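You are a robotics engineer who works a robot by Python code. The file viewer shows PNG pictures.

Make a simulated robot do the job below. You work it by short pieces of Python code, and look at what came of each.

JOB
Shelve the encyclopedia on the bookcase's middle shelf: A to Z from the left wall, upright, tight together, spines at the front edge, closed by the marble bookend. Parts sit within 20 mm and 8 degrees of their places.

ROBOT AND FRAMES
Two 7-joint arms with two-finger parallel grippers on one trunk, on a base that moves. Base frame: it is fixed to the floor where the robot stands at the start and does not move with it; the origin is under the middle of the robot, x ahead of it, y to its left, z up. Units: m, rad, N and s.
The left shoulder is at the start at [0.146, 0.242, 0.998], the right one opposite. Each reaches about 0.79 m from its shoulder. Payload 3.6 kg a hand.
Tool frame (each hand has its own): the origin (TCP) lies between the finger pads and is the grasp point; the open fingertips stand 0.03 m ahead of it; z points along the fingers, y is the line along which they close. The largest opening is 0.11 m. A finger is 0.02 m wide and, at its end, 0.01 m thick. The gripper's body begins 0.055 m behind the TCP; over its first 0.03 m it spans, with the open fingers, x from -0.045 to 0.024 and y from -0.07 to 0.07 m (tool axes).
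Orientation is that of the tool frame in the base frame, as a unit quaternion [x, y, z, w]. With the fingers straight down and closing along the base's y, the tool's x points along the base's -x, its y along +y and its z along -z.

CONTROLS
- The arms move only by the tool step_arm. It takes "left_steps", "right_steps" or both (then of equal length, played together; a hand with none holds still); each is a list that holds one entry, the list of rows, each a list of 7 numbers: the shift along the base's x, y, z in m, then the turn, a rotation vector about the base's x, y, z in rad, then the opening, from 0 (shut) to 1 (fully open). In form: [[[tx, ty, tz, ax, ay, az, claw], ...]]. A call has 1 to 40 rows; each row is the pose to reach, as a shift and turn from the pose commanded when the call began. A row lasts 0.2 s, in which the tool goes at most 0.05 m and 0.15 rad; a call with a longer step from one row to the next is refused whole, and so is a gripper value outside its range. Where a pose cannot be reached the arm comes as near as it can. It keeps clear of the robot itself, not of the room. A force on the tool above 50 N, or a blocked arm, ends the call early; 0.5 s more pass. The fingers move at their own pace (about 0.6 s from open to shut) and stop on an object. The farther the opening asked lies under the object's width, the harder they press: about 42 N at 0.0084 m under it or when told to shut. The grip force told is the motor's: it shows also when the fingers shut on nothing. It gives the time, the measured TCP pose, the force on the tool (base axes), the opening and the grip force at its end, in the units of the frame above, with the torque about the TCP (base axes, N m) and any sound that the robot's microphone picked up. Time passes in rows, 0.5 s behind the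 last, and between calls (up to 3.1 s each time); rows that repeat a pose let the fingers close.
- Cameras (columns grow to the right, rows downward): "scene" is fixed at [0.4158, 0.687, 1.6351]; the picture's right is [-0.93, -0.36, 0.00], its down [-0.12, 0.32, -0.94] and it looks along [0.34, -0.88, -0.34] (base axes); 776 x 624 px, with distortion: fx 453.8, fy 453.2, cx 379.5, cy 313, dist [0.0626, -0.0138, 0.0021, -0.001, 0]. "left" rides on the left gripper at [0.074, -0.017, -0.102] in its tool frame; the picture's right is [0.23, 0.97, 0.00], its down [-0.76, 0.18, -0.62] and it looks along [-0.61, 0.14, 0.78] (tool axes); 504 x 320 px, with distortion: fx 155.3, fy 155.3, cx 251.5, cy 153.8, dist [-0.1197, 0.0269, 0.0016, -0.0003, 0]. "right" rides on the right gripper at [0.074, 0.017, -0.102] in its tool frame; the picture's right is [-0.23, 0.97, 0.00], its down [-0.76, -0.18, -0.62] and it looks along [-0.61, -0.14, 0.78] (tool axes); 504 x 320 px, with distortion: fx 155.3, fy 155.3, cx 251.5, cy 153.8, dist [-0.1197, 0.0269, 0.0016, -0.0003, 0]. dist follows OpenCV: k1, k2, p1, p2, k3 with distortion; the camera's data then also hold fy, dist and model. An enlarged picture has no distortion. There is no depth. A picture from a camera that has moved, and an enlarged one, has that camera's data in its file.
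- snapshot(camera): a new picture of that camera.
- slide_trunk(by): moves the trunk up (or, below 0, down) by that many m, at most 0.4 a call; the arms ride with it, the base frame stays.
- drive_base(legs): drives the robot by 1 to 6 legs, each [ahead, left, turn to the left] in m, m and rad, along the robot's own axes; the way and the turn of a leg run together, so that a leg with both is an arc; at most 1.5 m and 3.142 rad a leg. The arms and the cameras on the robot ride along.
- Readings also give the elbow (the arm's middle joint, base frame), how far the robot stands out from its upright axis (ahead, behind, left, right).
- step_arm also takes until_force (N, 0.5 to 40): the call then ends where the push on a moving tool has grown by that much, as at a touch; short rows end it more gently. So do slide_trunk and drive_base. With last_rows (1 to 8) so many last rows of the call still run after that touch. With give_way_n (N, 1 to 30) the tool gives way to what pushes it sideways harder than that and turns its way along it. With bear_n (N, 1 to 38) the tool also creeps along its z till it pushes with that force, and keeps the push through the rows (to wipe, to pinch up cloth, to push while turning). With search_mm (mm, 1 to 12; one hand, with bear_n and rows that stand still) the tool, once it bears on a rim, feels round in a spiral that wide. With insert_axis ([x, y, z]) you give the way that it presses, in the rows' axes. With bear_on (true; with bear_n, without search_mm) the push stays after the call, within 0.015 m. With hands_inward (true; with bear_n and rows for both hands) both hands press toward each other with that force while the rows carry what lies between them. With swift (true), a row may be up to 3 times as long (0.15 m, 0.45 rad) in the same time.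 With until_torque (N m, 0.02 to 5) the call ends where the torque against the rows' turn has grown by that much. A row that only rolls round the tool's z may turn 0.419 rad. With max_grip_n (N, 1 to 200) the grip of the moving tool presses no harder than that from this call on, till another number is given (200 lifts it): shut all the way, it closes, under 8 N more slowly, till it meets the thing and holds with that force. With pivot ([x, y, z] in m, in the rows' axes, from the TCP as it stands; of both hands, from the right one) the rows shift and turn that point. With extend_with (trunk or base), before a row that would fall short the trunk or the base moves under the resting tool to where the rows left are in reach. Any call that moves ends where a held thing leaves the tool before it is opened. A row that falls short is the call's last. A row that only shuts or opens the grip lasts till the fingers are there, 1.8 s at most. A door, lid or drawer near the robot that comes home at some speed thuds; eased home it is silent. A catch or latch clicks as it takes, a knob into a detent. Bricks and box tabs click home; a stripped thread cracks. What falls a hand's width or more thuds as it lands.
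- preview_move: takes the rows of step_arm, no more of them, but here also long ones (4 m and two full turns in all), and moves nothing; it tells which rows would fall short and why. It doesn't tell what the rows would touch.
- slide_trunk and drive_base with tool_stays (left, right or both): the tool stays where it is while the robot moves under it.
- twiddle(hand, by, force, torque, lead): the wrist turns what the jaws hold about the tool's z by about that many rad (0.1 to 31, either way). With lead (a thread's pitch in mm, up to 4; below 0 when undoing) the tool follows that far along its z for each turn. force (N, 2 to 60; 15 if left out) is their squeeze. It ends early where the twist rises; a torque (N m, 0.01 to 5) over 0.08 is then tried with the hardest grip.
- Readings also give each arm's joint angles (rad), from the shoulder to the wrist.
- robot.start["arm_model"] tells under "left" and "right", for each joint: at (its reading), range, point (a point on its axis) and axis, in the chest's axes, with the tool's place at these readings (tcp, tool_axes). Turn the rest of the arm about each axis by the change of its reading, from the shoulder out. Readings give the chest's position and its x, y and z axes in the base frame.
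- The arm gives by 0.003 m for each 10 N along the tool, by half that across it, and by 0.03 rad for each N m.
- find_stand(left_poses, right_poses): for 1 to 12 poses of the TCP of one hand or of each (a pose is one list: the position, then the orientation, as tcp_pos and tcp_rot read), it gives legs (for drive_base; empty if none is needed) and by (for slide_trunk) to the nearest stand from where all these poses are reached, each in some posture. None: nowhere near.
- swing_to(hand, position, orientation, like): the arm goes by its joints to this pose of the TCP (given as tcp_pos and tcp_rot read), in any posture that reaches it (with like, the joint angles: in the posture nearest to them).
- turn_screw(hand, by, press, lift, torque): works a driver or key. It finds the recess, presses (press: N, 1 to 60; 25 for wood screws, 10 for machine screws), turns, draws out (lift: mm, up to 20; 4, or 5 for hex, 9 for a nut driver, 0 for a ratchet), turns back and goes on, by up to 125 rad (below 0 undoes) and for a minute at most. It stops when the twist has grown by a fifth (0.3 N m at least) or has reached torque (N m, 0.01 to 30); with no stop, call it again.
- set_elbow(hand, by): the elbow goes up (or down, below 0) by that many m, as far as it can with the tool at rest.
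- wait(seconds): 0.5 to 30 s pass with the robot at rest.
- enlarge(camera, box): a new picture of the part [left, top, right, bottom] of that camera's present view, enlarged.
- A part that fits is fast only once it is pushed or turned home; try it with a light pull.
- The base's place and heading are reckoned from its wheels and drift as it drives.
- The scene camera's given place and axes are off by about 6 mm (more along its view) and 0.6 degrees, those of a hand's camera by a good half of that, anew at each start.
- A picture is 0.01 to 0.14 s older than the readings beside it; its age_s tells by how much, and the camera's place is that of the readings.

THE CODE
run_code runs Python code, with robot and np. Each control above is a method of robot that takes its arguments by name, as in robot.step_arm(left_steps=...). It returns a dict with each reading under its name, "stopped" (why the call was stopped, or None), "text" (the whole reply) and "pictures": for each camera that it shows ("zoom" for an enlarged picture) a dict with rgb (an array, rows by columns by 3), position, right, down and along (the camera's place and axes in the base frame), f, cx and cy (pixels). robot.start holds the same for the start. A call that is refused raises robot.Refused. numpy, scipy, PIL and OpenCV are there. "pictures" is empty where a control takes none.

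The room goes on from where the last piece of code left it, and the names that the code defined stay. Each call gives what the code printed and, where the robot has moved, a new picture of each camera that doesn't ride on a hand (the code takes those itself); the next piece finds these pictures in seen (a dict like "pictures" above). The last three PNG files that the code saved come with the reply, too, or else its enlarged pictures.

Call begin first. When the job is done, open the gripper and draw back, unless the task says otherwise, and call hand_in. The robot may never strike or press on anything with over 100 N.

Request:
begin()

```text
The code runs in /workdir/runs/start0.
time_s: 0.0
left_tcp_pos: [0.4865, 0.0579, 1.0018]
left_tcp_rot: [0.0, 1.0, 0.0, -0.001]
left_wrist_force: [0.1, 0.3, 0.1]
left_torque: [0.02, 0.01, -0.02]
left_finger_gap: 0.11
left_grip_force: 0.0
left_joint angles: [2.513, 0.387, -1.651, 1.74, 2.78, -1.986, 2.0]
left_elbow: [0.3989, 0.3301, 1.1597]
right_tcp_pos: [0.4344, -0.3849, 0.9395]
right_tcp_rot: [-0.001, 1.0, -0.001, 0.0]
right_wrist_force: [-0.3, 0.5, -0.1]
right_torque: [0.0, -0.01, -0.03]
right_finger_gap: 0.1101
right_grip_force: 0.1
right_joint angles: [1.974, 1.405, -1.152, 2.112, 2.861, -2.564, 1.791]
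right_elbow: [0.224, -0.5429, 1.0139]
trunk travel left (down, up): [-0.119, 0.644]
robot x, y, heading: [-0.0009, -0.0001, -0.003]
stands out: [0.544, 0.311, 0.391, 0.614]
chest position: [0.1284, 0.0003, 1.0054]
chest axes: [[0.9353, 0.0001, -0.354], [0.0, 1.0, 0.0002], [0.354, -0.0001, 0.9353]]
at 0 s; pictures: scene
```

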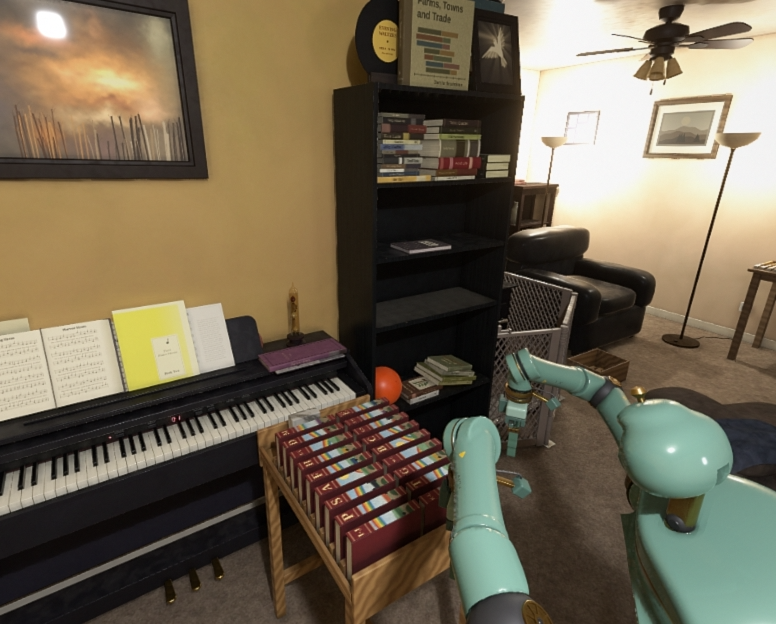

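```python
import numpy as np, cv2
from PIL import Image
print(robot.start.keys())
print(robot.start['arm_model'])
def save(p,name):
    Image.fromarray(p['rgb'].astype(np.uint8)).save(name)
r=robot.enlarge(camera='scene',box=[250,370,470,590])
print(r['text']); print({k:v for k,v in r['pictures']['zoom'].items() if k!='rgb'})
save(r['pictures']['zoom'],'a.png')
r=robot.enlarge(camera='scene',box=[330,190,550,410])
save(r['pictures']['zoom'],'b.png')
r=robot.snapshot(camera='left');save(r['pictures']['left'],'c.png')
print({k:v for k,v in r['pictures']['left'].items() if k!='rgb'})
```

```text
dict_keys(['stopped', 'text', 'time_s', 'left_tcp_pos', 'left_tcp_rot', 'left_wrist_force', 'left_torque', 'left_finger_gap', 'left_grip_force', 'left_joint angles', 'left_elbow', 'right_tcp_pos', 'right_tcp_rot', 'right_wrist_force', 'right_torque', 'right_finger_gap', 'right_grip_force', 'right_joint angles', 'right_elbow', 'trunk travel left (down, up)', 'robot x, y, heading', 'stands out', 'chest position', 'chest axes', 'pictures', 'arm_model'])
{'left': {'at': [2.51415, 0.38711, -1.65108, 1.73957, 2.78013, -1.98671, 2.00085], 'range': [[-1.15192, 2.96706], [-0.40143, 2.56563], [-2.56563, 2.56563], [0.03491, 2.51327], [-2.86234, 2.86234], [-2.86234, 2.86234], [-3.00197, 3.00197]], 'point': [[0.0192, 0.1738, 0.0001], [0.0192, 0.2419, 0.0], [0.0701, 0.2772, 0.0702], [0.197, 0.3327, 0.2416], [0.2316, 0.2494, 0.2762], [0.2688, 0.0587, 0.3013], [0.2883, 0.0588, 0.2498]], 'axis': [[-0.0001, -1.0, 0.0001], [-0.8099, 0.0001, 0.5866], [-0.5432, -0.3775, -0.7499], [0.7896, 0.0741, -0.6092], [-0.1902, 0.9733, -0.1282], [-0.9133, 0.3604, 0.1896], [-0.3535, -0.0001, 0.9354]], 'slides': [False, False, False, False, False, False, False], 'tcp': [0.336, 0.0588, 0.1236], 'tool_axes': [[-0.9354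, -0.0008, -0.3535], [-0.0008, 1.0, -0.0002], [0.3535, 0.0001, -0.9354]]}, 'right': {'at': [1.97379, 1.40569, -1.15174, 2.11237, 2.8599, -2.56424, 1.79123], 'range': [[-1.15192, 2.96706], [-0.40143, 2.56563], [-2.56563, 2.56563], [0.03491, 2.51327], [-2.86234, 2.86234], [-2.86234, 2.86234], [-3.00197, 3.00197]], 'point': [[0.0192, -0.1735, 0.0001], [0.0192, -0.2416, 0.0001], [0.0334, -0.3339, 0.0062], [0.0859, -0.5449, 0.0415], [0.1453, -0.5086, 0.1085], [0.2423, -0.3838, 0.2242], [0.2618, -0.384, 0.1728]], 'axis': [[-0.0001, -1.0, 0.0001], [0.3929, -0.0002, -0.9196], [0.1511, -0.9864, 0.0647], [-0.7279, -0.0667, 0.6824], [0.4952, 0.6372, 0.5906], [0.9673, 0.1894, -0.1686], [0.3546, -0.0024, -0.935]], 'slides': [False, False, False, False, False, False, False], 'tcp': [0.3097, -0.3843, 0.0465], 'tool_axes': [[-0.935, -0.0015, -0.3546], [-0.0005, 1.0, -0.0028], [0.3546, -0.0024, -0.935]]}}
2.93 times; it has an f, cx and cy of its own
{'position': array([0.4158, 0.687 , 1.6351]), 'right': array([-0.9332, -0.3594,  0.    ]), 'down': array([-0.1235,  0.3207, -0.9391]), 'along': array([ 0.3376, -0.8763, -0.3436]), 'f': 1331.9, 'cx': 444.1, 'cy': -166.2, 'age_s': 0.03}
{'position': array([0.4124, 0.0419, 1.1033]), 'right': array([-0.2286,  0.9735,  0.0013]), 'down': array([0.762 , 0.1782, 0.6226]), 'along': array([ 0.6058,  0.1433, -0.7825]), 'f': 155.3, 'cx': 251.5, 'cy': 153.8, 'fy': 155.3, 'dist': array([-0.1197,  0.0269,  0.0016, -0.0003,  0.    ]), 'model': 'radial', 'age_s': 0.015}
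at 0 s; pictures: a.png, b.png, c.png
```

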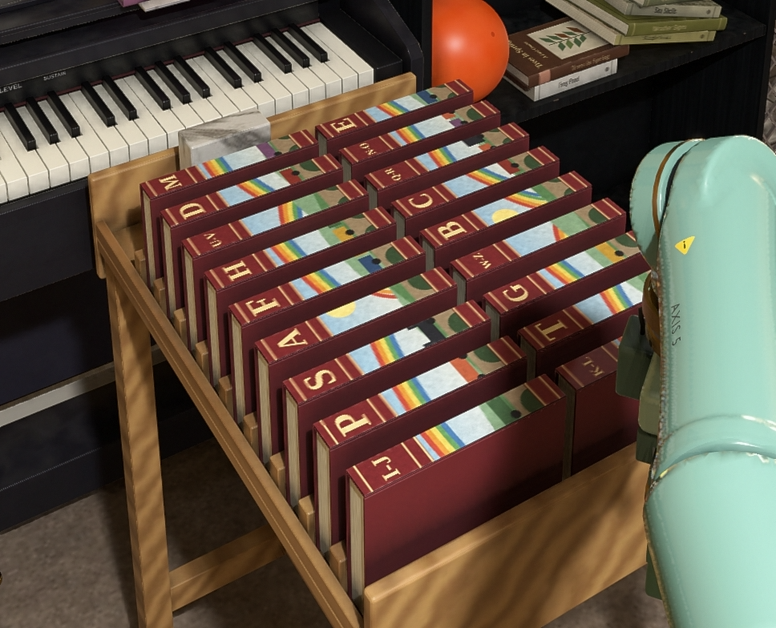

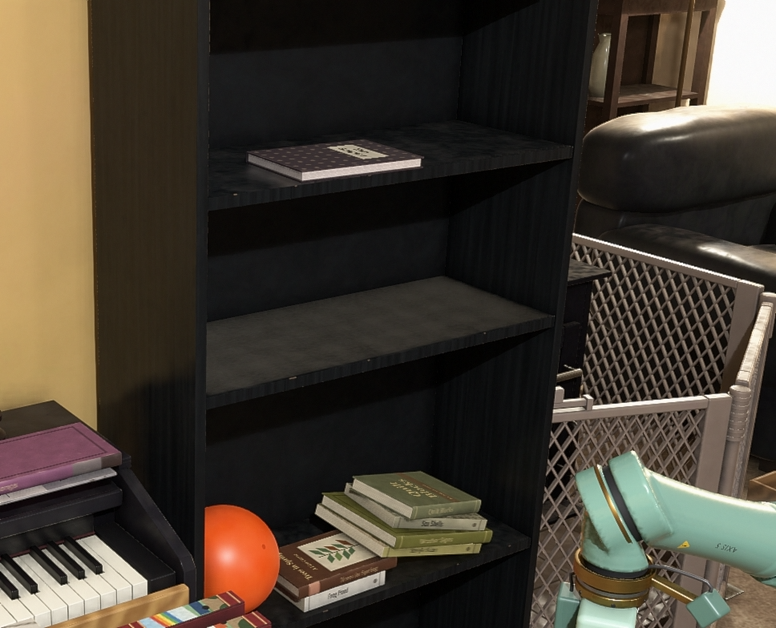

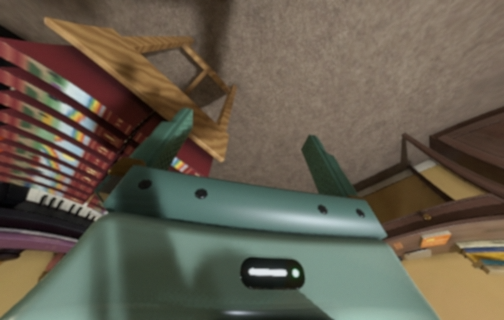

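```python
from scipy.spatial.transform import Rotation as Rot
np.set_printoptions(precision=4,suppress=True,linewidth=160)
def ray(p,uv):
    u,v=uv
    f=p['f'];fy=p.get('fy',f)
    K=np.array([[f,0,p['cx']],[0,fy,p['cy']],[0,0,1.]])
    if 'dist' in p:
        xy=cv2.undistortPointsIter(np.array([[[u,v]]],float),K,np.array(p['dist'],float),None,None,(cv2.TERM_CRITERIA_COUNT|cv2.TERM_CRITERIA_EPS,200,1e-9))[0,0]
    else: xy=np.array([(u-p['cx'])/f,(v-p['cy'])/fy])
    d=xy[0]*np.array(p['right'])+xy[1]*np.array(p['down'])+np.array(p['along'])
    return np.array(p['position'],float),d/np.linalg.norm(d)
def atz(p,uv,z):
    o,d=ray(p,uv);return o+d*(z-o[2])/d[2]
def onplane(p,uv,n,c):
    o,d=ray(p,uv);n=np.array(n,float);return o+d*(c-n@o)/(n@d)
def proj(p,X):
    X=np.atleast_2d(np.array(X,float))-p['position']
    c=np.stack([X@p['right'],X@p['down'],X@p['along']],1)
    x=c[:,0]/c[:,2];y=c[:,1]/c[:,2]
    if 'dist' in p:
        k1,k2,p1,p2,k3=p['dist'];r2=x*x+y*y;g=1+k1*r2+k2*r2**2+k3*r2**3
        x,y=x*g+2*p1*x*y+p2*(r2+2*x*x),y*g+p1*(r2+2*y*y)+2*p2*x*y
    return np.stack([p['f']*x+p['cx'],p.get('fy',p['f'])*y+p['cy']],1)
def tri(*obs):
    A=np.zeros((3,3));b=np.zeros(3);rs=[]
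    for p,uv in obs:
        o,d=ray(p,uv);M=np.eye(3)-np.outer(d,d);A+=M;b+=M@o;rs.append((o,M))
    X=np.linalg.solve(A,b)
    return X,[round(float(np.linalg.norm(M@(X-o))),4) for o,M in rs]
S0=robot.start['pictures']['scene']
print({k:v for k,v in S0.items() if k!='rgb'})
def up(p,name,s=2):
    im=Image.fromarray(p['rgb'].astype(np.uint8));im.resize((im.width*s,im.height*s),Image.BICUBIC).save(name)
r=robot.snapshot(camera='right');R0=r['pictures']['right'];up(R0,'a.png')
r=robot.snapshot(camera='left');L0=r['pictures']['left'];up(L0,'b.png')
up(S0,'c.png')
for n,uv in dict(cartleg=(280,617),case_r=(489,425),pedal=(170,600),lamp=(681,343)).items(): print(n,atz(S0,uv,0))
```

```text
{'position': array([0.4158, 0.687 , 1.6351]), 'right': array([-0.9332, -0.3594,  0.    ]), 'down': array([-0.1235,  0.3207, -0.9391]), 'along': array([ 0.3376, -0.8763, -0.3436]), 'f': 453.8, 'cx': 379.5, 'cy': 313.0, 'fy': 453.2, 'dist': array([ 0.0626, -0.0138,  0.0021, -0.001 ,  0.    ]), 'model': 'radial', 'age_s': 0.03}
cartleg [ 1.1961 -0.3257  0.    ]
case_r [ 0.6546 -1.8321  0.    ]
pedal [ 1.6244 -0.2404  0.    ]
lamp [-0.7052 -3.727   0.    ]
at 0 s; pictures: a.png, b.png, c.png
```

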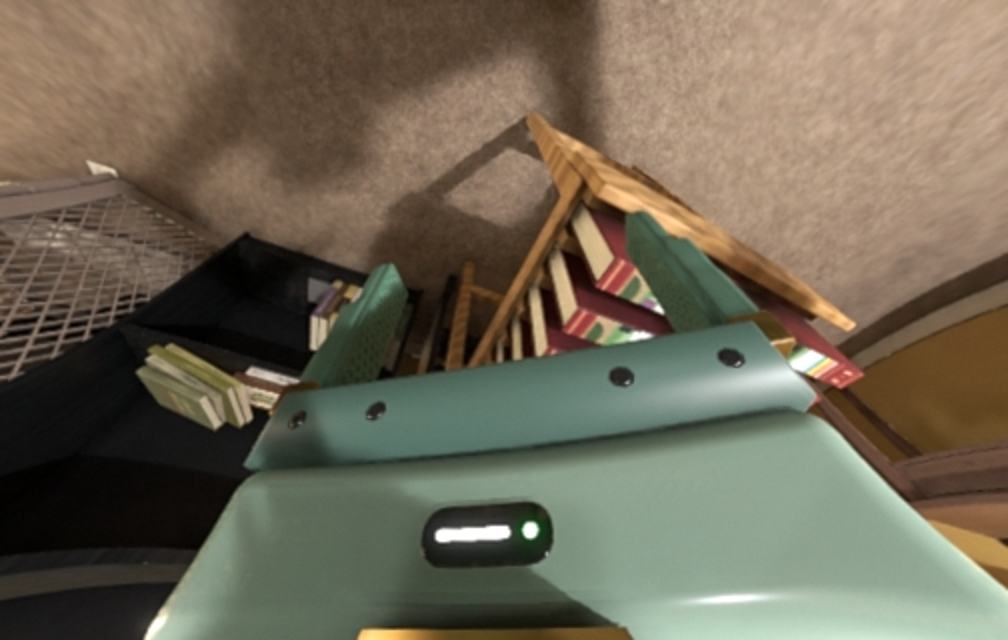

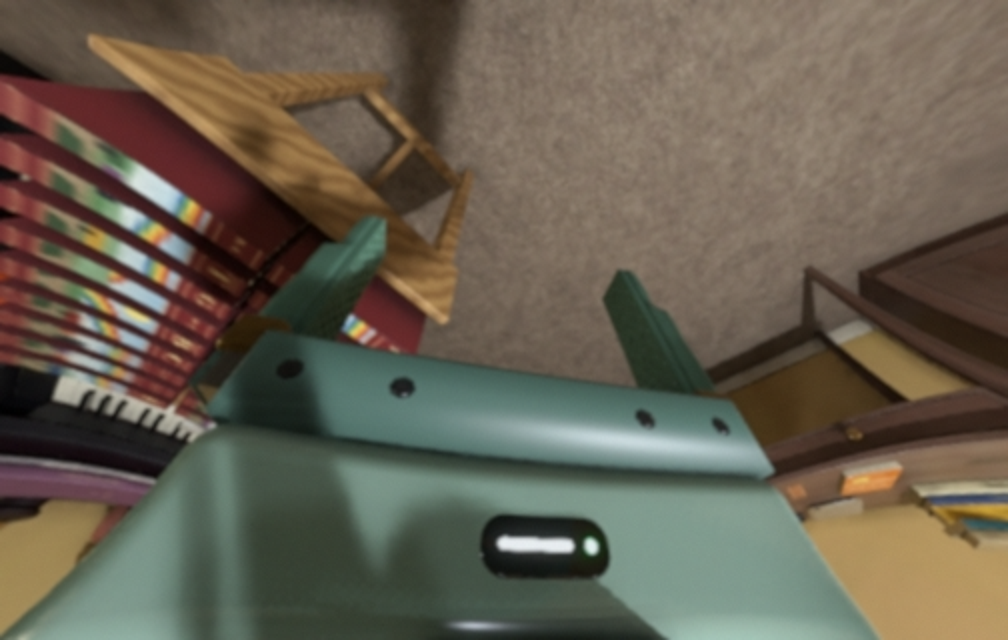

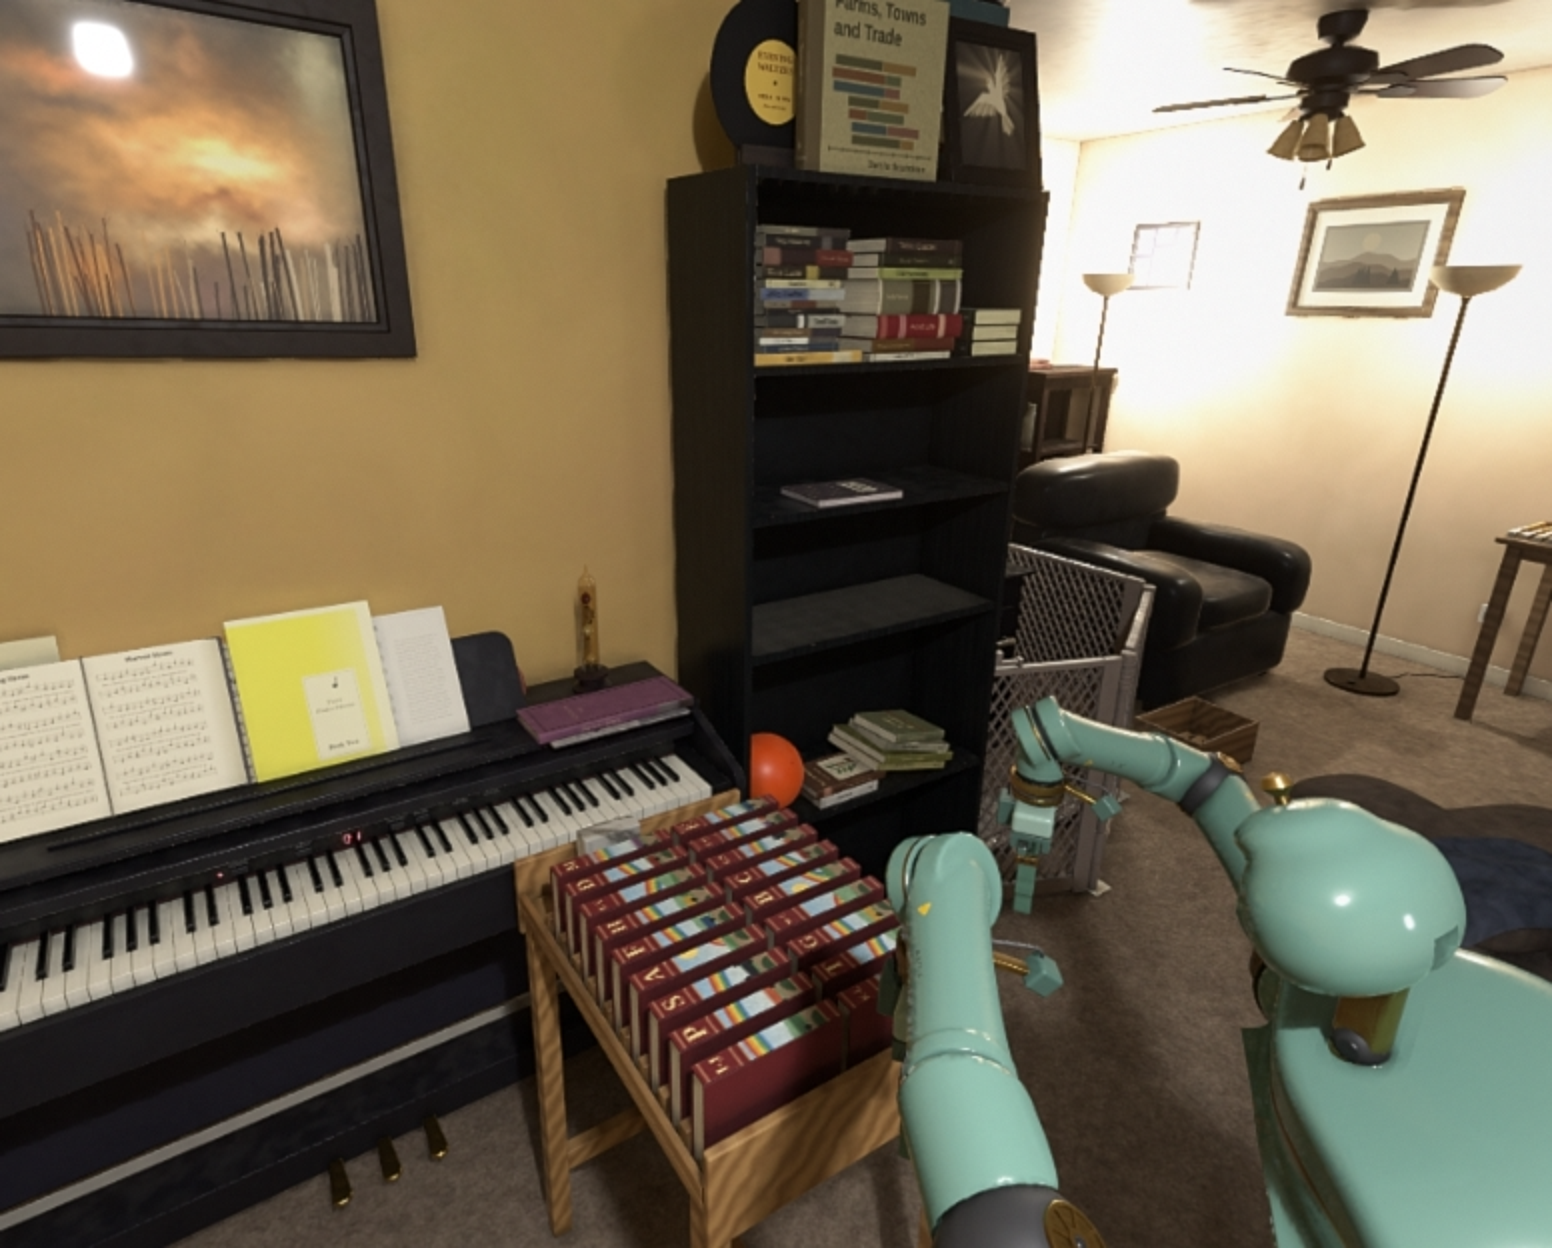

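```python
print('board L',tri((S0,(707/2,1155/2)),(L0,(442/2,321/2)),(R0,(852/2,327/2))))
print('board R',tri((L0,(92/2,38/2)),(R0,(602/2,195/2))))
print('foot R', tri((L0,(378/2,78/2)),(R0,(533/2,118/2))))
print('shelf2 right', tri((S0,(975/2,757/2)),(R0,(122/2,327/2))))
print('case foot right', atz(R0,(245/2,235/2),0))
Z={}
def zoom(cam,box,name=None):
    r=robot.enlarge(camera=cam,box=[int(b) for b in box]);p=r['pictures']['zoom']
    if name: save(p,name)
    return p
Z['a']=zoom('scene',[360,230,520,360],'a.png')
Z['b']=zoom('scene',[255,380,385,485],'b.png')
Z['c']=zoom('scene',[320,440,470,590],'c.png')
```

```text
board L (array([0.7167, 0.0292, 0.7709]), [0.0119, 0.0061, 0.0111])
board R (array([ 0.4603, -0.3041,  0.7779]), [0.0019, 0.0019])
foot R (array([ 0.4818, -0.3093,  0.0465]), [0.0044, 0.0044])
shelf2 right (array([ 0.6822, -1.8032,  0.3405]), [0.0067, 0.0067])
case foot right [ 0.5869 -1.4528  0.    ]
at 0 s; pictures: a.png, b.png, c.png
```

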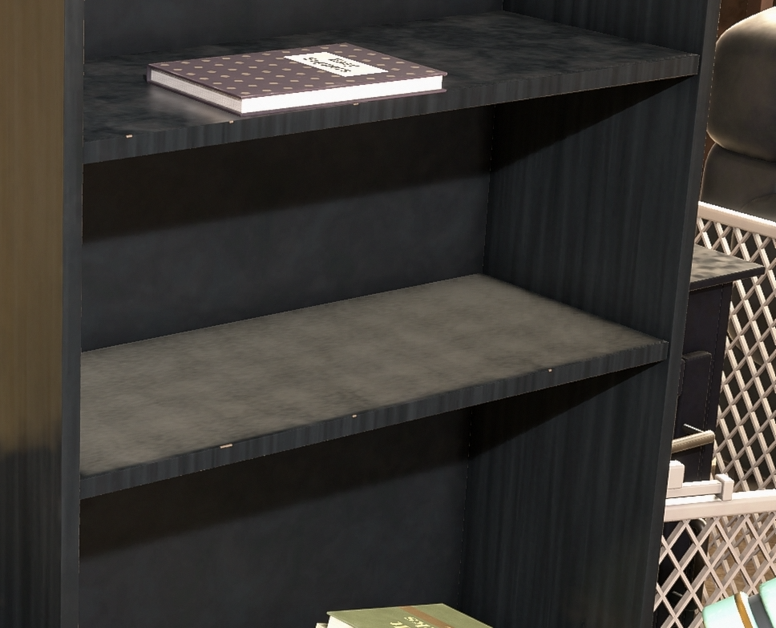

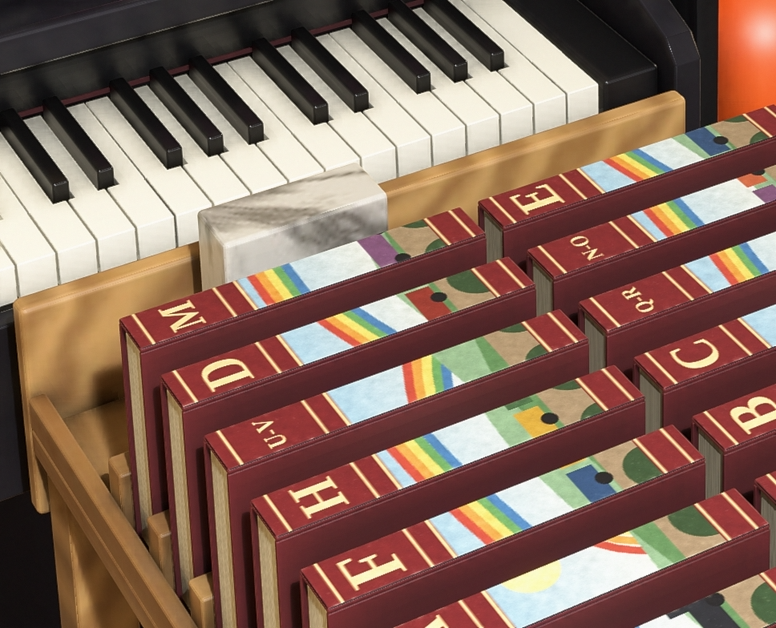

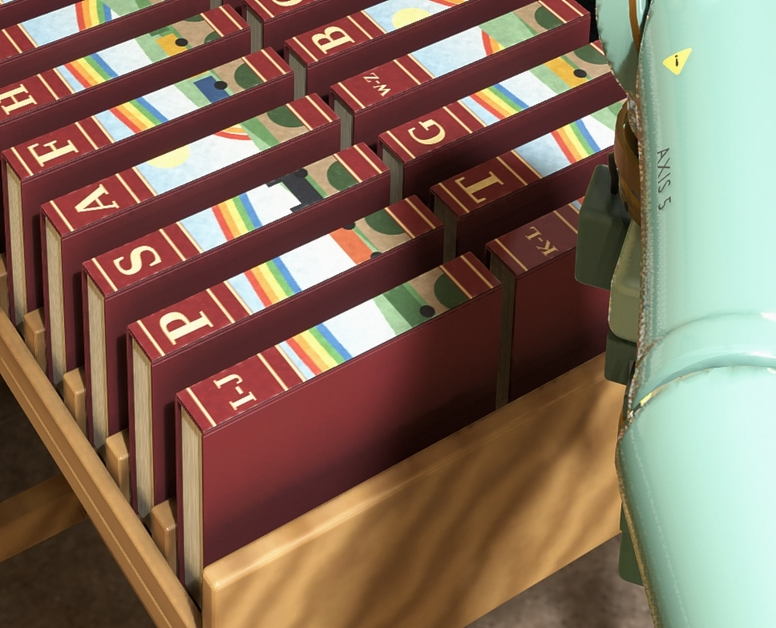

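```python
import time
ST=dict(robot.start)
def upd(r):
    for k,v in r.items():
        if k not in('pictures',): ST[k]=v
    return r
def P(h): return np.array(ST[h+'_tcp_pos'],float)
def Q(h): return Rot.from_quat(ST[h+'_tcp_rot'])
def brief(r=None,h=None):
    s=f"t={ST['time_s']} stop={ST['stopped']}"
    for hh in ([h] if h else ['left','right']):
        s+=f"\n {hh} p={P(hh)} q={np.array(ST[hh+'_tcp_rot'])} F={ST[hh+'_wrist_force']} T={ST[hh+'_torque']} gap={ST[hh+'_finger_gap']} gf={ST[hh+'_grip_force']} j={ST[hh+'_joint angles']} el={ST[hh+'_elbow']}"
    print(s)
r=upd(robot.slide_trunk(by=0.2));print(r['text'])
# direction of bookcase front edges, scene camera
def linedir(p,a,b):
    _,d1=ray(p,a);_,d2=ray(p,b);n=np.cross(d1,d2);d=np.cross(n,[0,0,1]);d/=np.linalg.norm(d);return np.degrees(np.arctan2(d[1],d[0]))
print(linedir(Z['a'],(80,479),(667,342)),linedir(Z['a'],(80,352),(482,274)),linedir(Z['a'],(482,274),(667,342)),linedir(Z['a'],(84,144),(699,56)))
print(linedir(Z['b'],(17,300),(680,92)),linedir(Z['c'],(205,572),(606,352)),linedir(Z['c'],(203,433),(501,283)))
```

```text
time_s: 3.1
left_tcp_pos: [0.4879, 0.0589, 1.2]
left_tcp_rot: [0.0, 1.0, 0.0, -0.002]
left_wrist_force: [0.1, -0.5, 0.3]
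left_torque: [-0.02, -0.01, -0.03]
left_finger_gap: 0.11
left_grip_force: 0.0
left_joint angles: [2.314, 0.271, -1.847, 1.408, 2.789, -1.93, 1.686]
left_elbow: [0.3247, 0.297, 1.37]
right_tcp_pos: [0.4351, -0.3851, 1.1382]
right_tcp_rot: [-0.001, 1.0, -0.001, -0.003]
right_wrist_force: [0.1, 0.2, 0.6]
right_torque: [0.01, 0.02, 0.01]
right_finger_gap: 0.1101
right_grip_force: 0.1
right_joint angles: [1.958, 1.216, -1.471, 1.824, 2.656, -2.398, 1.546]
right_elbow: [0.1986, -0.5237, 1.2358]
trunk travel left (down, up): [-0.319, 0.444]
robot x, y, heading: [-0.0008, -0.0001, -0.003]
stands out: [0.543, 0.311, 0.369, 0.591]
chest position: [0.0484, -0.0002, 1.2032]
chest axes: [[0.9909, 0.0001, -0.1342], [0.0, 1.0, 0.0003], [0.1342, -0.0003, 0.9909]]
52.94654498093119 52.20313338457611 -37.053564127417225 52.6456348455348
52.89261057213358 54.002102627764266 53.81274400304763
at 3 s; pictures: scene
```

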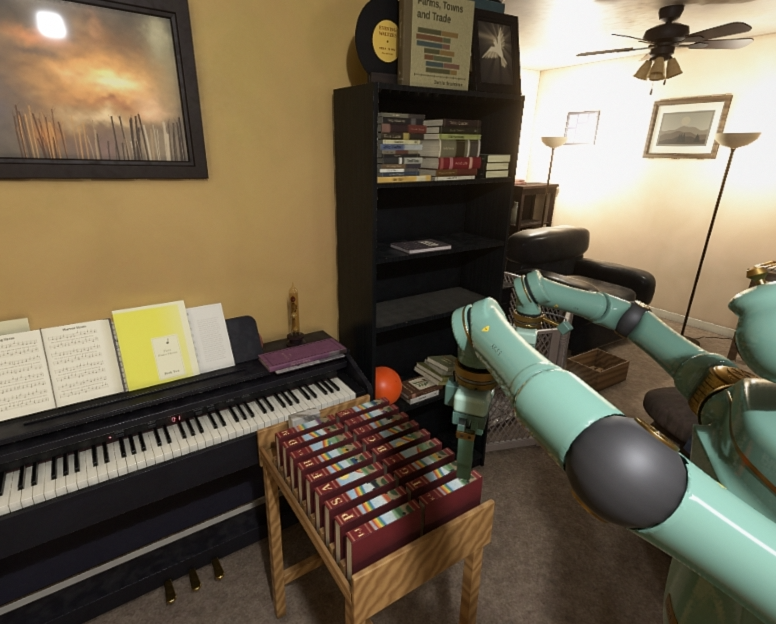

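```python
GRIP={'left':1.0,'right':1.0}
def mkrows(h,way,grip=None,dl=0.045,da=0.14,p0=None,q0=None):
    """way: list of (pos,rot[,grip]) absolute; rows relative to present pose"""
    p0=P(h) if p0 is None else p0; q0=Q(h) if q0 is None else q0
    rows=[];pc,qc=p0,q0;g=GRIP[h] if grip is None else grip
    for w in way:
        p=pc if w[0] is None else np.array(w[0],float); q=qc if w[1] is None else w[1]
        if len(w)>2 and w[2] is not None: g=w[2]
        dl_=w[3] if len(w)>3 else dl
        rv=(q*qc.inv()).as_rotvec()
        n=max(1,int(np.ceil(max(np.linalg.norm(p-pc)/dl_,np.linalg.norm(rv)/da)-1e-9)))
        for i in range(1,n+1):
            pi=pc+(p-pc)*i/n;qi=Rot.from_rotvec(rv*i/n)*qc
            rows.append([float(x) for x in [*(pi-p0),*(qi*q0.inv()).as_rotvec(),g]])
        pc,qc=p,q
    return rows
def move(h,way,grip=None,dl=0.045,da=0.14,hold=0,**kw):
    rows=mkrows(h,way,grip,dl,da);rows+= [rows[-1]]*hold
    assert len(rows)<=40,len(rows)
    r=upd(robot.step_arm(**{h+'_steps':[rows]},**kw));GRIP[h]=rows[-1][6]
    if r['stopped']: print('STOPPED:',r['stopped'])
    return r
def prev(h,way):
    rows=mkrows(h,way,dl=0.1,da=0.3)
    return robot.preview_move(**{h+'_steps':[rows]})
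def rot_zx(z,x):
    z=np.array(z,float);z/=np.linalg.norm(z);x=np.array(x,float);x=x-z*(x@z);x/=np.linalg.norm(x)
    return Rot.from_matrix(np.stack([x,np.cross(z,x),z],1))
q=rot_zx([0.4,-0.8,-0.45],[0,0,-1])
print(prev('right',[([0.40,-0.65,1.15],q)])['text'])
```

```text
every row is in reach
at 3 s; pictures: scene
```

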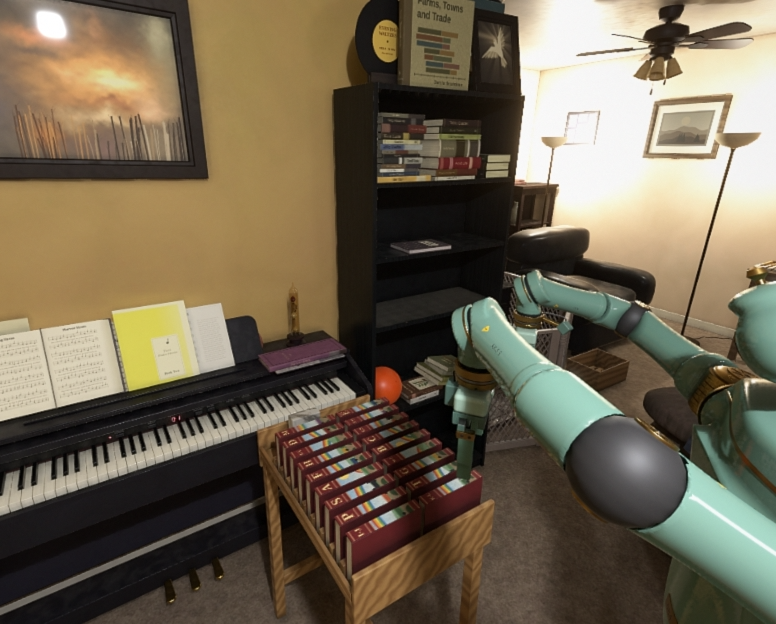

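```python
move('right',[([0.36,-0.65,1.15],q)]);brief(h='right')
def snap(c,name=None,s=2):
    p=robot.snapshot(camera=c)['pictures'][c]
    if name: up(p,name,s)
    return p
R1=snap('right','a.png')
```

```text
t=5.8 stop=None
 right p=[ 0.3599 -0.6509  1.1498] q=[ 0.449  0.722 -0.277  0.448] F=[0.0, 0.3, -0.2] T=[-0.02, -0.03, -0.02] gap=0.1101 gf=0.0 j=[1.782, 1.881, -1.492, 2.157, 1.094, -1.768, 1.916] el=[0.0005, -0.5478, 1.1931]
at 6 s; pictures: scene, a.png
```

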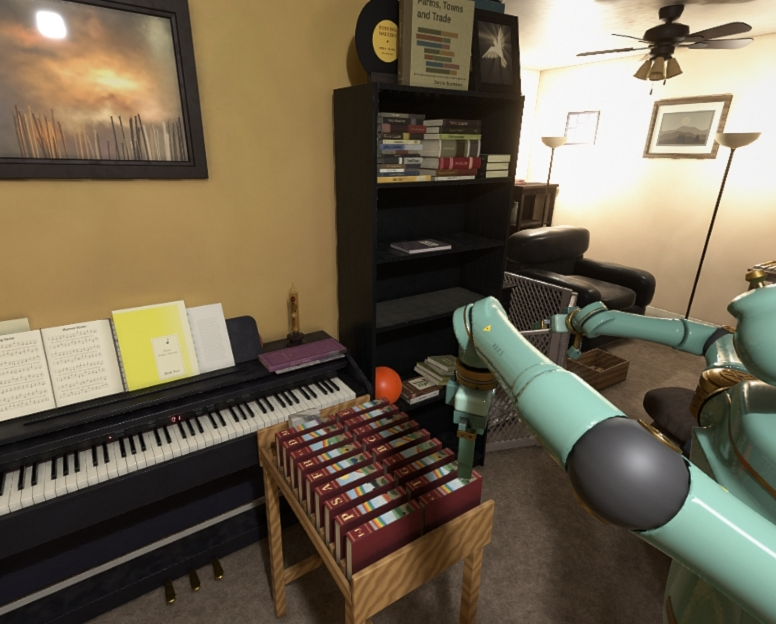

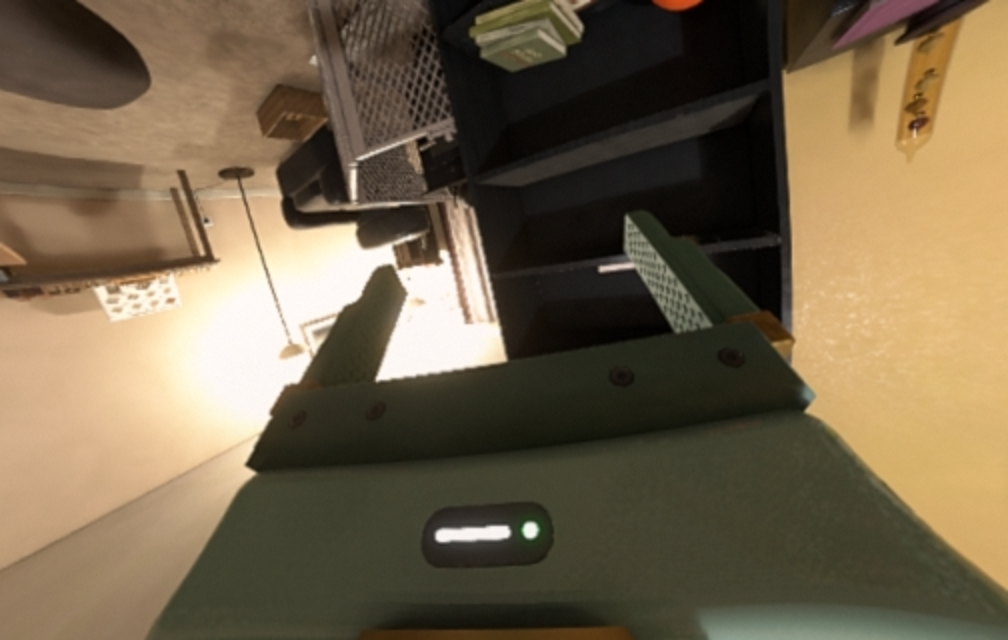

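```python
def bright(p,name,g=0.55):
    im=(255*(p['rgb']/255.)**g).astype(np.uint8);Image.fromarray(im).save(name)
Z['r1']=zoom('right',[220,20,410,150]);bright(Z['r1'],'a.png');print(Z['r1']['rgb'].shape,Z['r1']['f'])
Z['r2']=zoom('right',[320,25,410,82]);bright(Z['r2'],'b.png')
Z['r3']=zoom('right',[215,70,305,127]);bright(Z['r3'],'c.png')
```

```text
(319, 504, 3) 326.3
at 6 s; pictures: a.png, b.png, c.png
```

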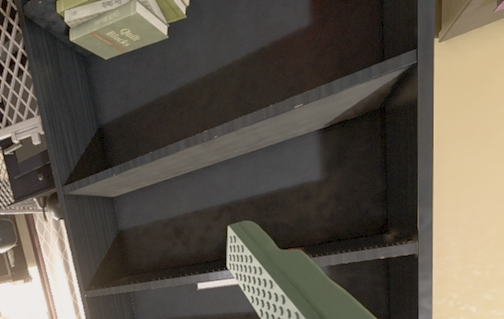

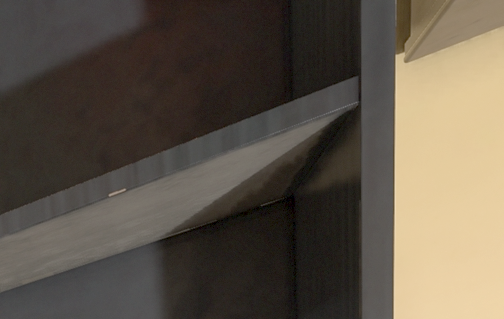

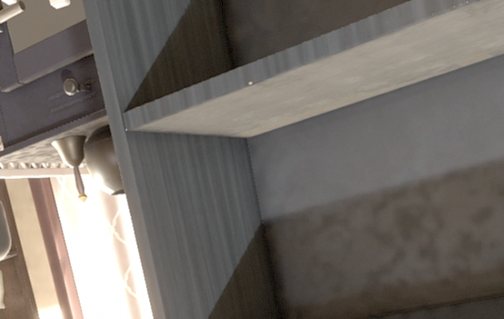

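```python
TH=np.radians(-37.1)
RM=Rot.from_euler('z',TH)
def toR(X): return RM.inv().apply(X)
def toB(X): return RM.apply(X)
for n,a,(k,b) in [('chip1',(226,446),('r2',(117,193))),('chip3',(550,370),('r3',(250,84))),('FR',(667,342),('r3',(128,130))),('BR',(482,274),('r3',(246,138))),('FL',(80,479),('r2',(359,102))),('upFR',(699,75),('r1',(86,291))),('upFL',(84,163),('r1',(417,241)))]:
    X,e=tri((Z['a'],a),(Z[k],b));print(n,X,toR(X),e)
for X in ([0.7167,0.0292,0.7709],[0.4603,-0.3041,0.7779]): print(toR(X))
for uv in [(17,300),(680,92)]: print(toR(atz(Z['b'],uv,0.775)))
print(toR(atz(Z['c'],(205,572),0.775)))
```

```text
chip1 [ 0.9505 -1.0116  0.9392] [ 1.3683 -0.2335  0.9392] [0.0039, 0.0039]
chip3 [ 0.7311 -1.3653  0.925 ] [ 1.4067 -0.648   0.925 ] [0.0004, 0.0004]
FR [ 0.6373 -1.5222  0.9182] [ 1.4265 -0.8296  0.9182] [0.0019, 0.0019]
BR [ 0.8623 -1.6764  0.9218] [ 1.699  -0.8169  0.9218] [0.0001, 0.0001]
FL [ 1.0354 -0.8812  0.9436] [ 1.3574 -0.0782  0.9436] [0.0055, 0.0055]
upFR [ 0.6219 -1.4603  1.2097] [ 1.3769 -0.7896  1.2097] [0.0047, 0.0047]
upFL [ 1.0321 -0.8813  1.2152] [ 1.3548 -0.0804  1.2152] [0.003, 0.003]
[0.554  0.4556 0.7709]
[0.5506 0.0351 0.7779]
[1.1895 0.4705 0.775 ]
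[1.1894 0.0547 0.775 ]
[0.5674 0.4632 0.775 ]
at 6 s; pictures: none, as the robot has not moved
```

```python
AM=robot.start['arm_model']
def fk(h,j,allpts=False):
    m=AM[h];R=np.eye(3);t=np.zeros(3);pts=[];axs=[]
    for i in range(7):
        a=np.array(m['axis'][i]);a=a/np.linalg.norm(a);p=np.array(m['point'][i])
        pts.append(R@p+t);axs.append(R@a)
        Ri=Rot.from_rotvec(a*(j[i]-m['at'][i])).as_matrix()
        t=R@(p-Ri@p)+t;R=R@Ri
    p=R@np.array(m['tcp'])+t;Rt=R@np.array(m['tool_axes']).T
    return (p,Rt,np.array(pts),np.array(axs)) if allpts else (p,Rt)
def chest(): return np.array(ST['chest position']),np.array(ST['chest axes']).T
for h in('left','right'):
    p,Rt,pts,axs=fk(h,ST[h+'_joint angles'],True);c,C=chest()
    print(C@p+c,P(h),Rot.from_matrix(C@Rt).as_quat());print(pts@C.T+c)
p,Rt,pts,axs=fk('left',np.zeros(7),True);print(p,Rt,pts,axs,sep='\n')
for n,uv in dict(gatepost=(547,443),gatel=(497,450),crate=(600,392),bed=(660,412)).items(): print(n,toR(atz(S0,uv,0)))
```

```text
[0.4855 0.0593 1.2014] [0.4866 0.0584 1.2013] [ 0.0003  1.     -0.0001  0.0006]
[[0.0679 0.1743 1.1959]
 [0.0679 0.2424 1.1958]
 [0.1414 0.2672 1.2483]
 [0.3234 0.2981 1.3687]
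 [0.3893 0.23   1.3871]
 [0.4852 0.0592 1.3914]
 [0.4853 0.0593 1.3363]]
[ 0.3588 -0.6487  1.1502] [ 0.3599 -0.6509  1.1498] [ 0.4474  0.722  -0.2764  0.4497]
[[ 0.0679 -0.173   1.1958]
 [ 0.0679 -0.2411  1.1958]
 [ 0.0395 -0.3302  1.1937]
 [ 0.0004 -0.547   1.193 ]
 [ 0.0959 -0.5499  1.2075]
 [ 0.2824 -0.4964  1.2343]
 [ 0.3045 -0.5405  1.21  ]]
[ 0.0195  0.2418 -0.7899]
[[-1.     -0.      0.0005]
 [ 0.      1.     -0.0001]
 [-0.0005 -0.0001 -1.    ]]
[[ 0.0192  0.1738  0.0001]
 [ 0.0192  0.2419  0.0002]
 [ 0.0192  0.2418 -0.0934]
 [ 0.0485  0.2419 -0.3119]
 [ 0.0194  0.2419 -0.404 ]
 [ 0.0195  0.2418 -0.5999]
 [ 0.0194  0.2418 -0.6549]]
[[-0.0001 -1.      0.0001]
 [ 1.     -0.0001  0.0006]
 [-0.0006  0.0001  1.    ]
 [-0.0001 -1.      0.0001]
 [-0.0006  0.      1.    ]
 [-0.0004 -0.8659  0.5002]
 [-0.0005  0.0001  1.    ]]
gatepost [ 1.3214 -1.2247  0.    ]
gatel [ 1.4239 -0.9271  0.    ]
crate [ 1.5227 -2.0254  0.    ]
bed [ 1.1717 -2.1215  0.    ]
at 6 s; pictures: none, as the robot has not moved
```

```python
def _rod(a,t):
    K=np.array([[0,-a[2],a[1]],[a[2],0,-a[0]],[-a[1],a[0],0]]);return np.eye(3)+np.sin(t)*K+(1-np.cos(t))*K@K
_M={h:dict(ax=np.array([np.array(a)/np.linalg.norm(a) for a in AM[h]['axis']]),pt=np.array(AM[h]['point']),at=np.array(AM[h]['at']),tcp=np.array(AM[h]['tcp']),T=Rot.from_matrix(np.array(AM[h]['tool_axes']).T).as_matrix(),lo=np.array(AM[h]['range'])[:,0],hi=np.array(AM[h]['range'])[:,1]) for h in AM}
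def fk(h,j,allpts=False):
    m=_M[h];R=np.eye(3);t=np.zeros(3);pts=[];axs=[]
    for i in range(7):
        a=m['ax'][i];p=m['pt'][i]
        pts.append(R@p+t);axs.append(R@a)
        Ri=_rod(a,j[i]-m['at'][i]);t=R@(p-Ri@p)+t;R=R@Ri
    p=R@m['tcp']+t;Rt=R@m['T']
    return (p,Rt,np.array(pts),np.array(axs)) if allpts else (p,Rt)
def ik(h,p,R,j0,it=60,ns=0.15):
    m=_M[h];j=np.array(j0,float);mid=(m['lo']+m['hi'])/2;hr=(m['hi']-m['lo'])/2
    for k in range(it):
        pc,Rc,pts,axs=fk(h,j,True)
        e=np.r_[p-pc,0.3*cv2.Rodrigues(R@Rc.T)[0].ravel()]
        J=np.r_[np.cross(axs,pc-pts).T,0.3*axs.T]
        Jp=J.T@np.linalg.inv(J@J.T+1e-4*np.eye(6))
        g=-((j-mid)/hr)**5*ns*(k<it-6)*3
        d=Jp@e+(np.eye(7)-Jp@J)@g
        d*=min(1,0.4/(np.abs(d).max()+1e-9))
        j=np.clip(j+d,m['lo'],m['hi'])
    pc,Rc=fk(h,j)
    err=np.linalg.norm(np.r_[p-pc,0.3*cv2.Rodrigues(R@Rc.T)[0].ravel()])
    return j,err,min((j-m['lo']).min(),(m['hi']-j).min())
def chest_model(bu,bv,phi,zc):
    s=(zc-1.0054)/(1.2032-1.0054);x=max(0.128-0.08*s,0.0);pit=max(0.362-0.227*s,0)
    Rb=Rot.from_euler('z',phi)
    return np.array([bu,bv,0])+Rb.apply([x,0,zc]),(Rb*Rot.from_euler('y',pit)).as_matrix()
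def evalstand(bu,bv,phi,zc,sg,verbose=False):
    c,C=chest_model(bu,bv,phi,zc);out=[]
    qp=rot_zx([0,0,-1],[0,sg,0]).as_matrix();qs=rot_zx([1,0,0],[0,0,sg]).as_matrix()
    poses=[([u,v,z],qp) for u,v,z in[(0.6,0.15,0.83),(0.6,0.35,0.83),(1.1,0.35,0.83),(1.1,0.15,0.83),(1.1,0.35,1.03),(0.6,0.15,1.03)]]+[([u,v,1.04],qs) for u,v in[(1.19,-0.1),(1.39,-0.1),(1.19,-0.4),(1.39,-0.4),(1.39,-0.65)]]
    for p,R in poses:
        best=None
        for j0 in ([1.5,0.8,-1.2,1.5,1.5,-1.5,0],[0.8,0.6,-0.5,1.5,0,1.2,0],[0.8,0.6,-0.5,1.5,0,-1.2,0],[1.5,0.8,-1.2,1.5,-1.5,1.5,0]):
            j,e,mg=ik('left',C.T@(np.array(p)-c),C.T@R,j0,it=35)
            sc=mg if e<2e-3 else -e
            if best is None or sc>best[0]: best=(sc,j)
        out.append(best[0])
        if verbose: print(p,round(best[0],2),best[1].round(2))
    return np.array(out).round(2)
t=time.time()
for st in [(0.7,-0.36,0,1.2),(0.8,-0.36,0,1.2),(0.75,-0.40,0.3,1.2),(0.75,-0.42,0,1.1),(0.8,-0.45,0.5,1.2),(0.7,-0.36,0,1.05)]:
    for sg in(1,-1): print(st,sg,evalstand(*st,sg))
print(time.time()-t)
```

```text
(0.7, -0.36, 0, 1.2) 1 [ 0.28  0.76  0.34  0.92  0.74  0.06  0.14  0.91  0.5   0.38 -0.27]
(0.7, -0.36, 0, 1.2) -1 [ 0.28  0.53  0.33  0.81  0.78  0.28  0.14  0.91  0.41  0.32 -0.31]
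(0.8, -0.36, 0, 1.2) 1 [ 0.25  0.29  0.99  0.61  0.72 -0.01 -0.06  0.49  0.41  0.5  -0.2 ]
(0.8, -0.36, 0, 1.2) -1 [ 0.64  0.49  0.81  0.61  0.89  0.54 -0.07  0.49  0.38  0.4  -0.2 ]
(0.75, -0.4, 0.3, 1.2) 1 [ 0.52  0.82 -0.04  1.12 -0.01 -0.01  0.23  0.91  0.38  0.16 -0.33]
(0.75, -0.4, 0.3, 1.2) -1 [ 0.49  0.81 -0.03  0.91 -0.02  0.34  0.23  0.82  0.33  0.14 -0.44]
(0.75, -0.42, 0, 1.1) 1 [ 0.27  0.29  0.64  0.69  0.49  0.03 -0.15  0.43  0.1   0.68 -0.12]
(0.75, -0.42, 0, 1.1) -1 [ 0.24  0.31  0.64  0.69  0.5   0.37 -0.15  0.43  0.1   0.56 -0.13]
(0.8, -0.45, 0.5, 1.2) 1 [ 0.59  0.35 -0.08  1.13 -0.06  0.17  0.29  0.82  0.41  0.15 -0.3 ]
(0.8, -0.45, 0.5, 1.2) -1 [ 0.65  0.35 -0.08  1.1  -0.07  0.56  0.29  0.76  0.39  0.13 -0.41]
(0.7, -0.36, 0, 1.05) 1 [ 0.18  0.27  0.77  0.55  0.38 -0.07 -0.14  0.51  0.25  0.49 -0.2 ]
(0.7, -0.36, 0, 1.05) -1 [ 0.15  0.24  0.84  0.55  0.62  0.27 -0.14  0.51  0.17  0.41 -0.21]
13.916626930236816
at 6 s; pictures: none, as the robot has not moved
```

```python
move('right',[([0.33,-0.38,1.15],Rot.from_quat([0,1,0,0]))])
r=upd(robot.drive_base(legs=[[0,0,float(TH)+0.003],[0.0,-0.42,0],[0.25,0,0]]));print(r['text'])
```

```text
time_s: 17.7
left_tcp_pos: [0.3575, -0.7454, 1.2012]
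left_tcp_rot: [0.326, 0.945, 0.001, -0.001]
left_wrist_force: [0.6, -0.1, -0.6]
left_torque: [0.02, -0.01, -0.01]
left_finger_gap: 0.11
left_grip_force: 0.0
left_joint angles: [2.327, 0.269, -1.845, 1.405, 2.801, -1.941, 1.689]
left_elbow: [0.3753, -0.4592, 1.3673]
right_tcp_pos: [-0.0345, -0.9915, 1.15]
right_tcp_rot: [0.323, 0.946, -0.001, 0.001]
right_wrist_force: [0.0, 0.2, 0.5]
right_torque: [-0.01, 0.03, -0.03]
right_finger_gap: 0.1101
right_grip_force: 0.1
right_joint angles: [0.3, 2.1, 0.063, 2.194, 2.67, -1.749, 1.098]
right_elbow: [-0.3201, -0.9375, 1.3549]
trunk travel left (down, up): [-0.313, 0.451]
robot x, y, heading: [-0.0628, -0.4904, -0.666]
stands out: [0.543, 0.293, 0.369, 0.589]
chest position: [-0.0237, -0.5223, 1.199]
chest axes: [[0.7806, -0.6097, -0.1378], [0.6155, 0.7881, 0.0002], [0.1085, -0.085, 0.9905]]
at 18 s; pictures: scene
```

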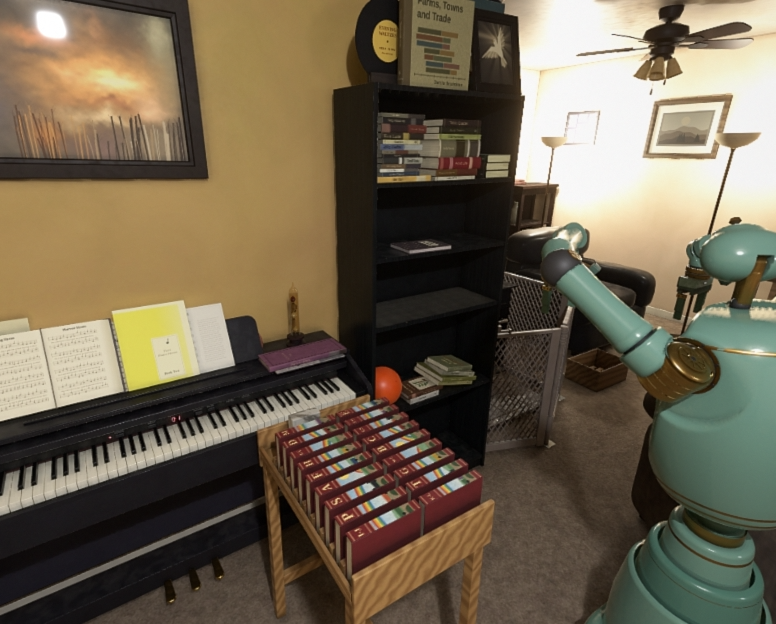

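```python
S1=seen['scene']
Z['cart']=zoom('scene',[255,385,505,585],'a.png')
def base():
    x,y,h=ST['robot x, y, heading'];p=toR([x,y,0]);return np.array([p[0],p[1],h-TH])
def drive_to(u,v,phi=0.0,**kw):
    b=base();d=Rot.from_euler('z',-b[2]).apply([u-b[0],v-b[1],0])
    r=upd(robot.drive_base(legs=[[float(d[0]),float(d[1]),float(phi-b[2])]],**kw))
    if r['stopped']: print('STOPPED',r['stopped'])
    return r
print(base())
drive_to(0.70,-0.40);print(base());brief()
```

```text
[ 0.2457 -0.429  -0.0185]
[ 0.706  -0.3904  0.0045]
t=23.7 stop=None
 left p=[ 0.7508 -0.9845  1.2007] q=[0.316 0.949 0.001 0.   ] F=[-0.1, 0.1, 0.1] T=[-0.01, 0.03, 0.01] gap=0.11 gf=0.0 j=[2.327, 0.269, -1.845, 1.407, 2.801, -1.939, 1.689] el=[0.7656, -0.6934, 1.3664]
 right p=[ 0.362  -1.2396  1.1507] q=[0.314 0.949 0.    0.001] F=[0.3, 0.3, 0.0] T=[0.0, -0.01, -0.03] gap=0.1101 gf=0.0 j=[0.3, 2.1, 0.063, 2.194, 2.67, -1.749, 1.098] el=[0.0781, -1.1886, 1.3582]
at 24 s; pictures: scene, a.png
```

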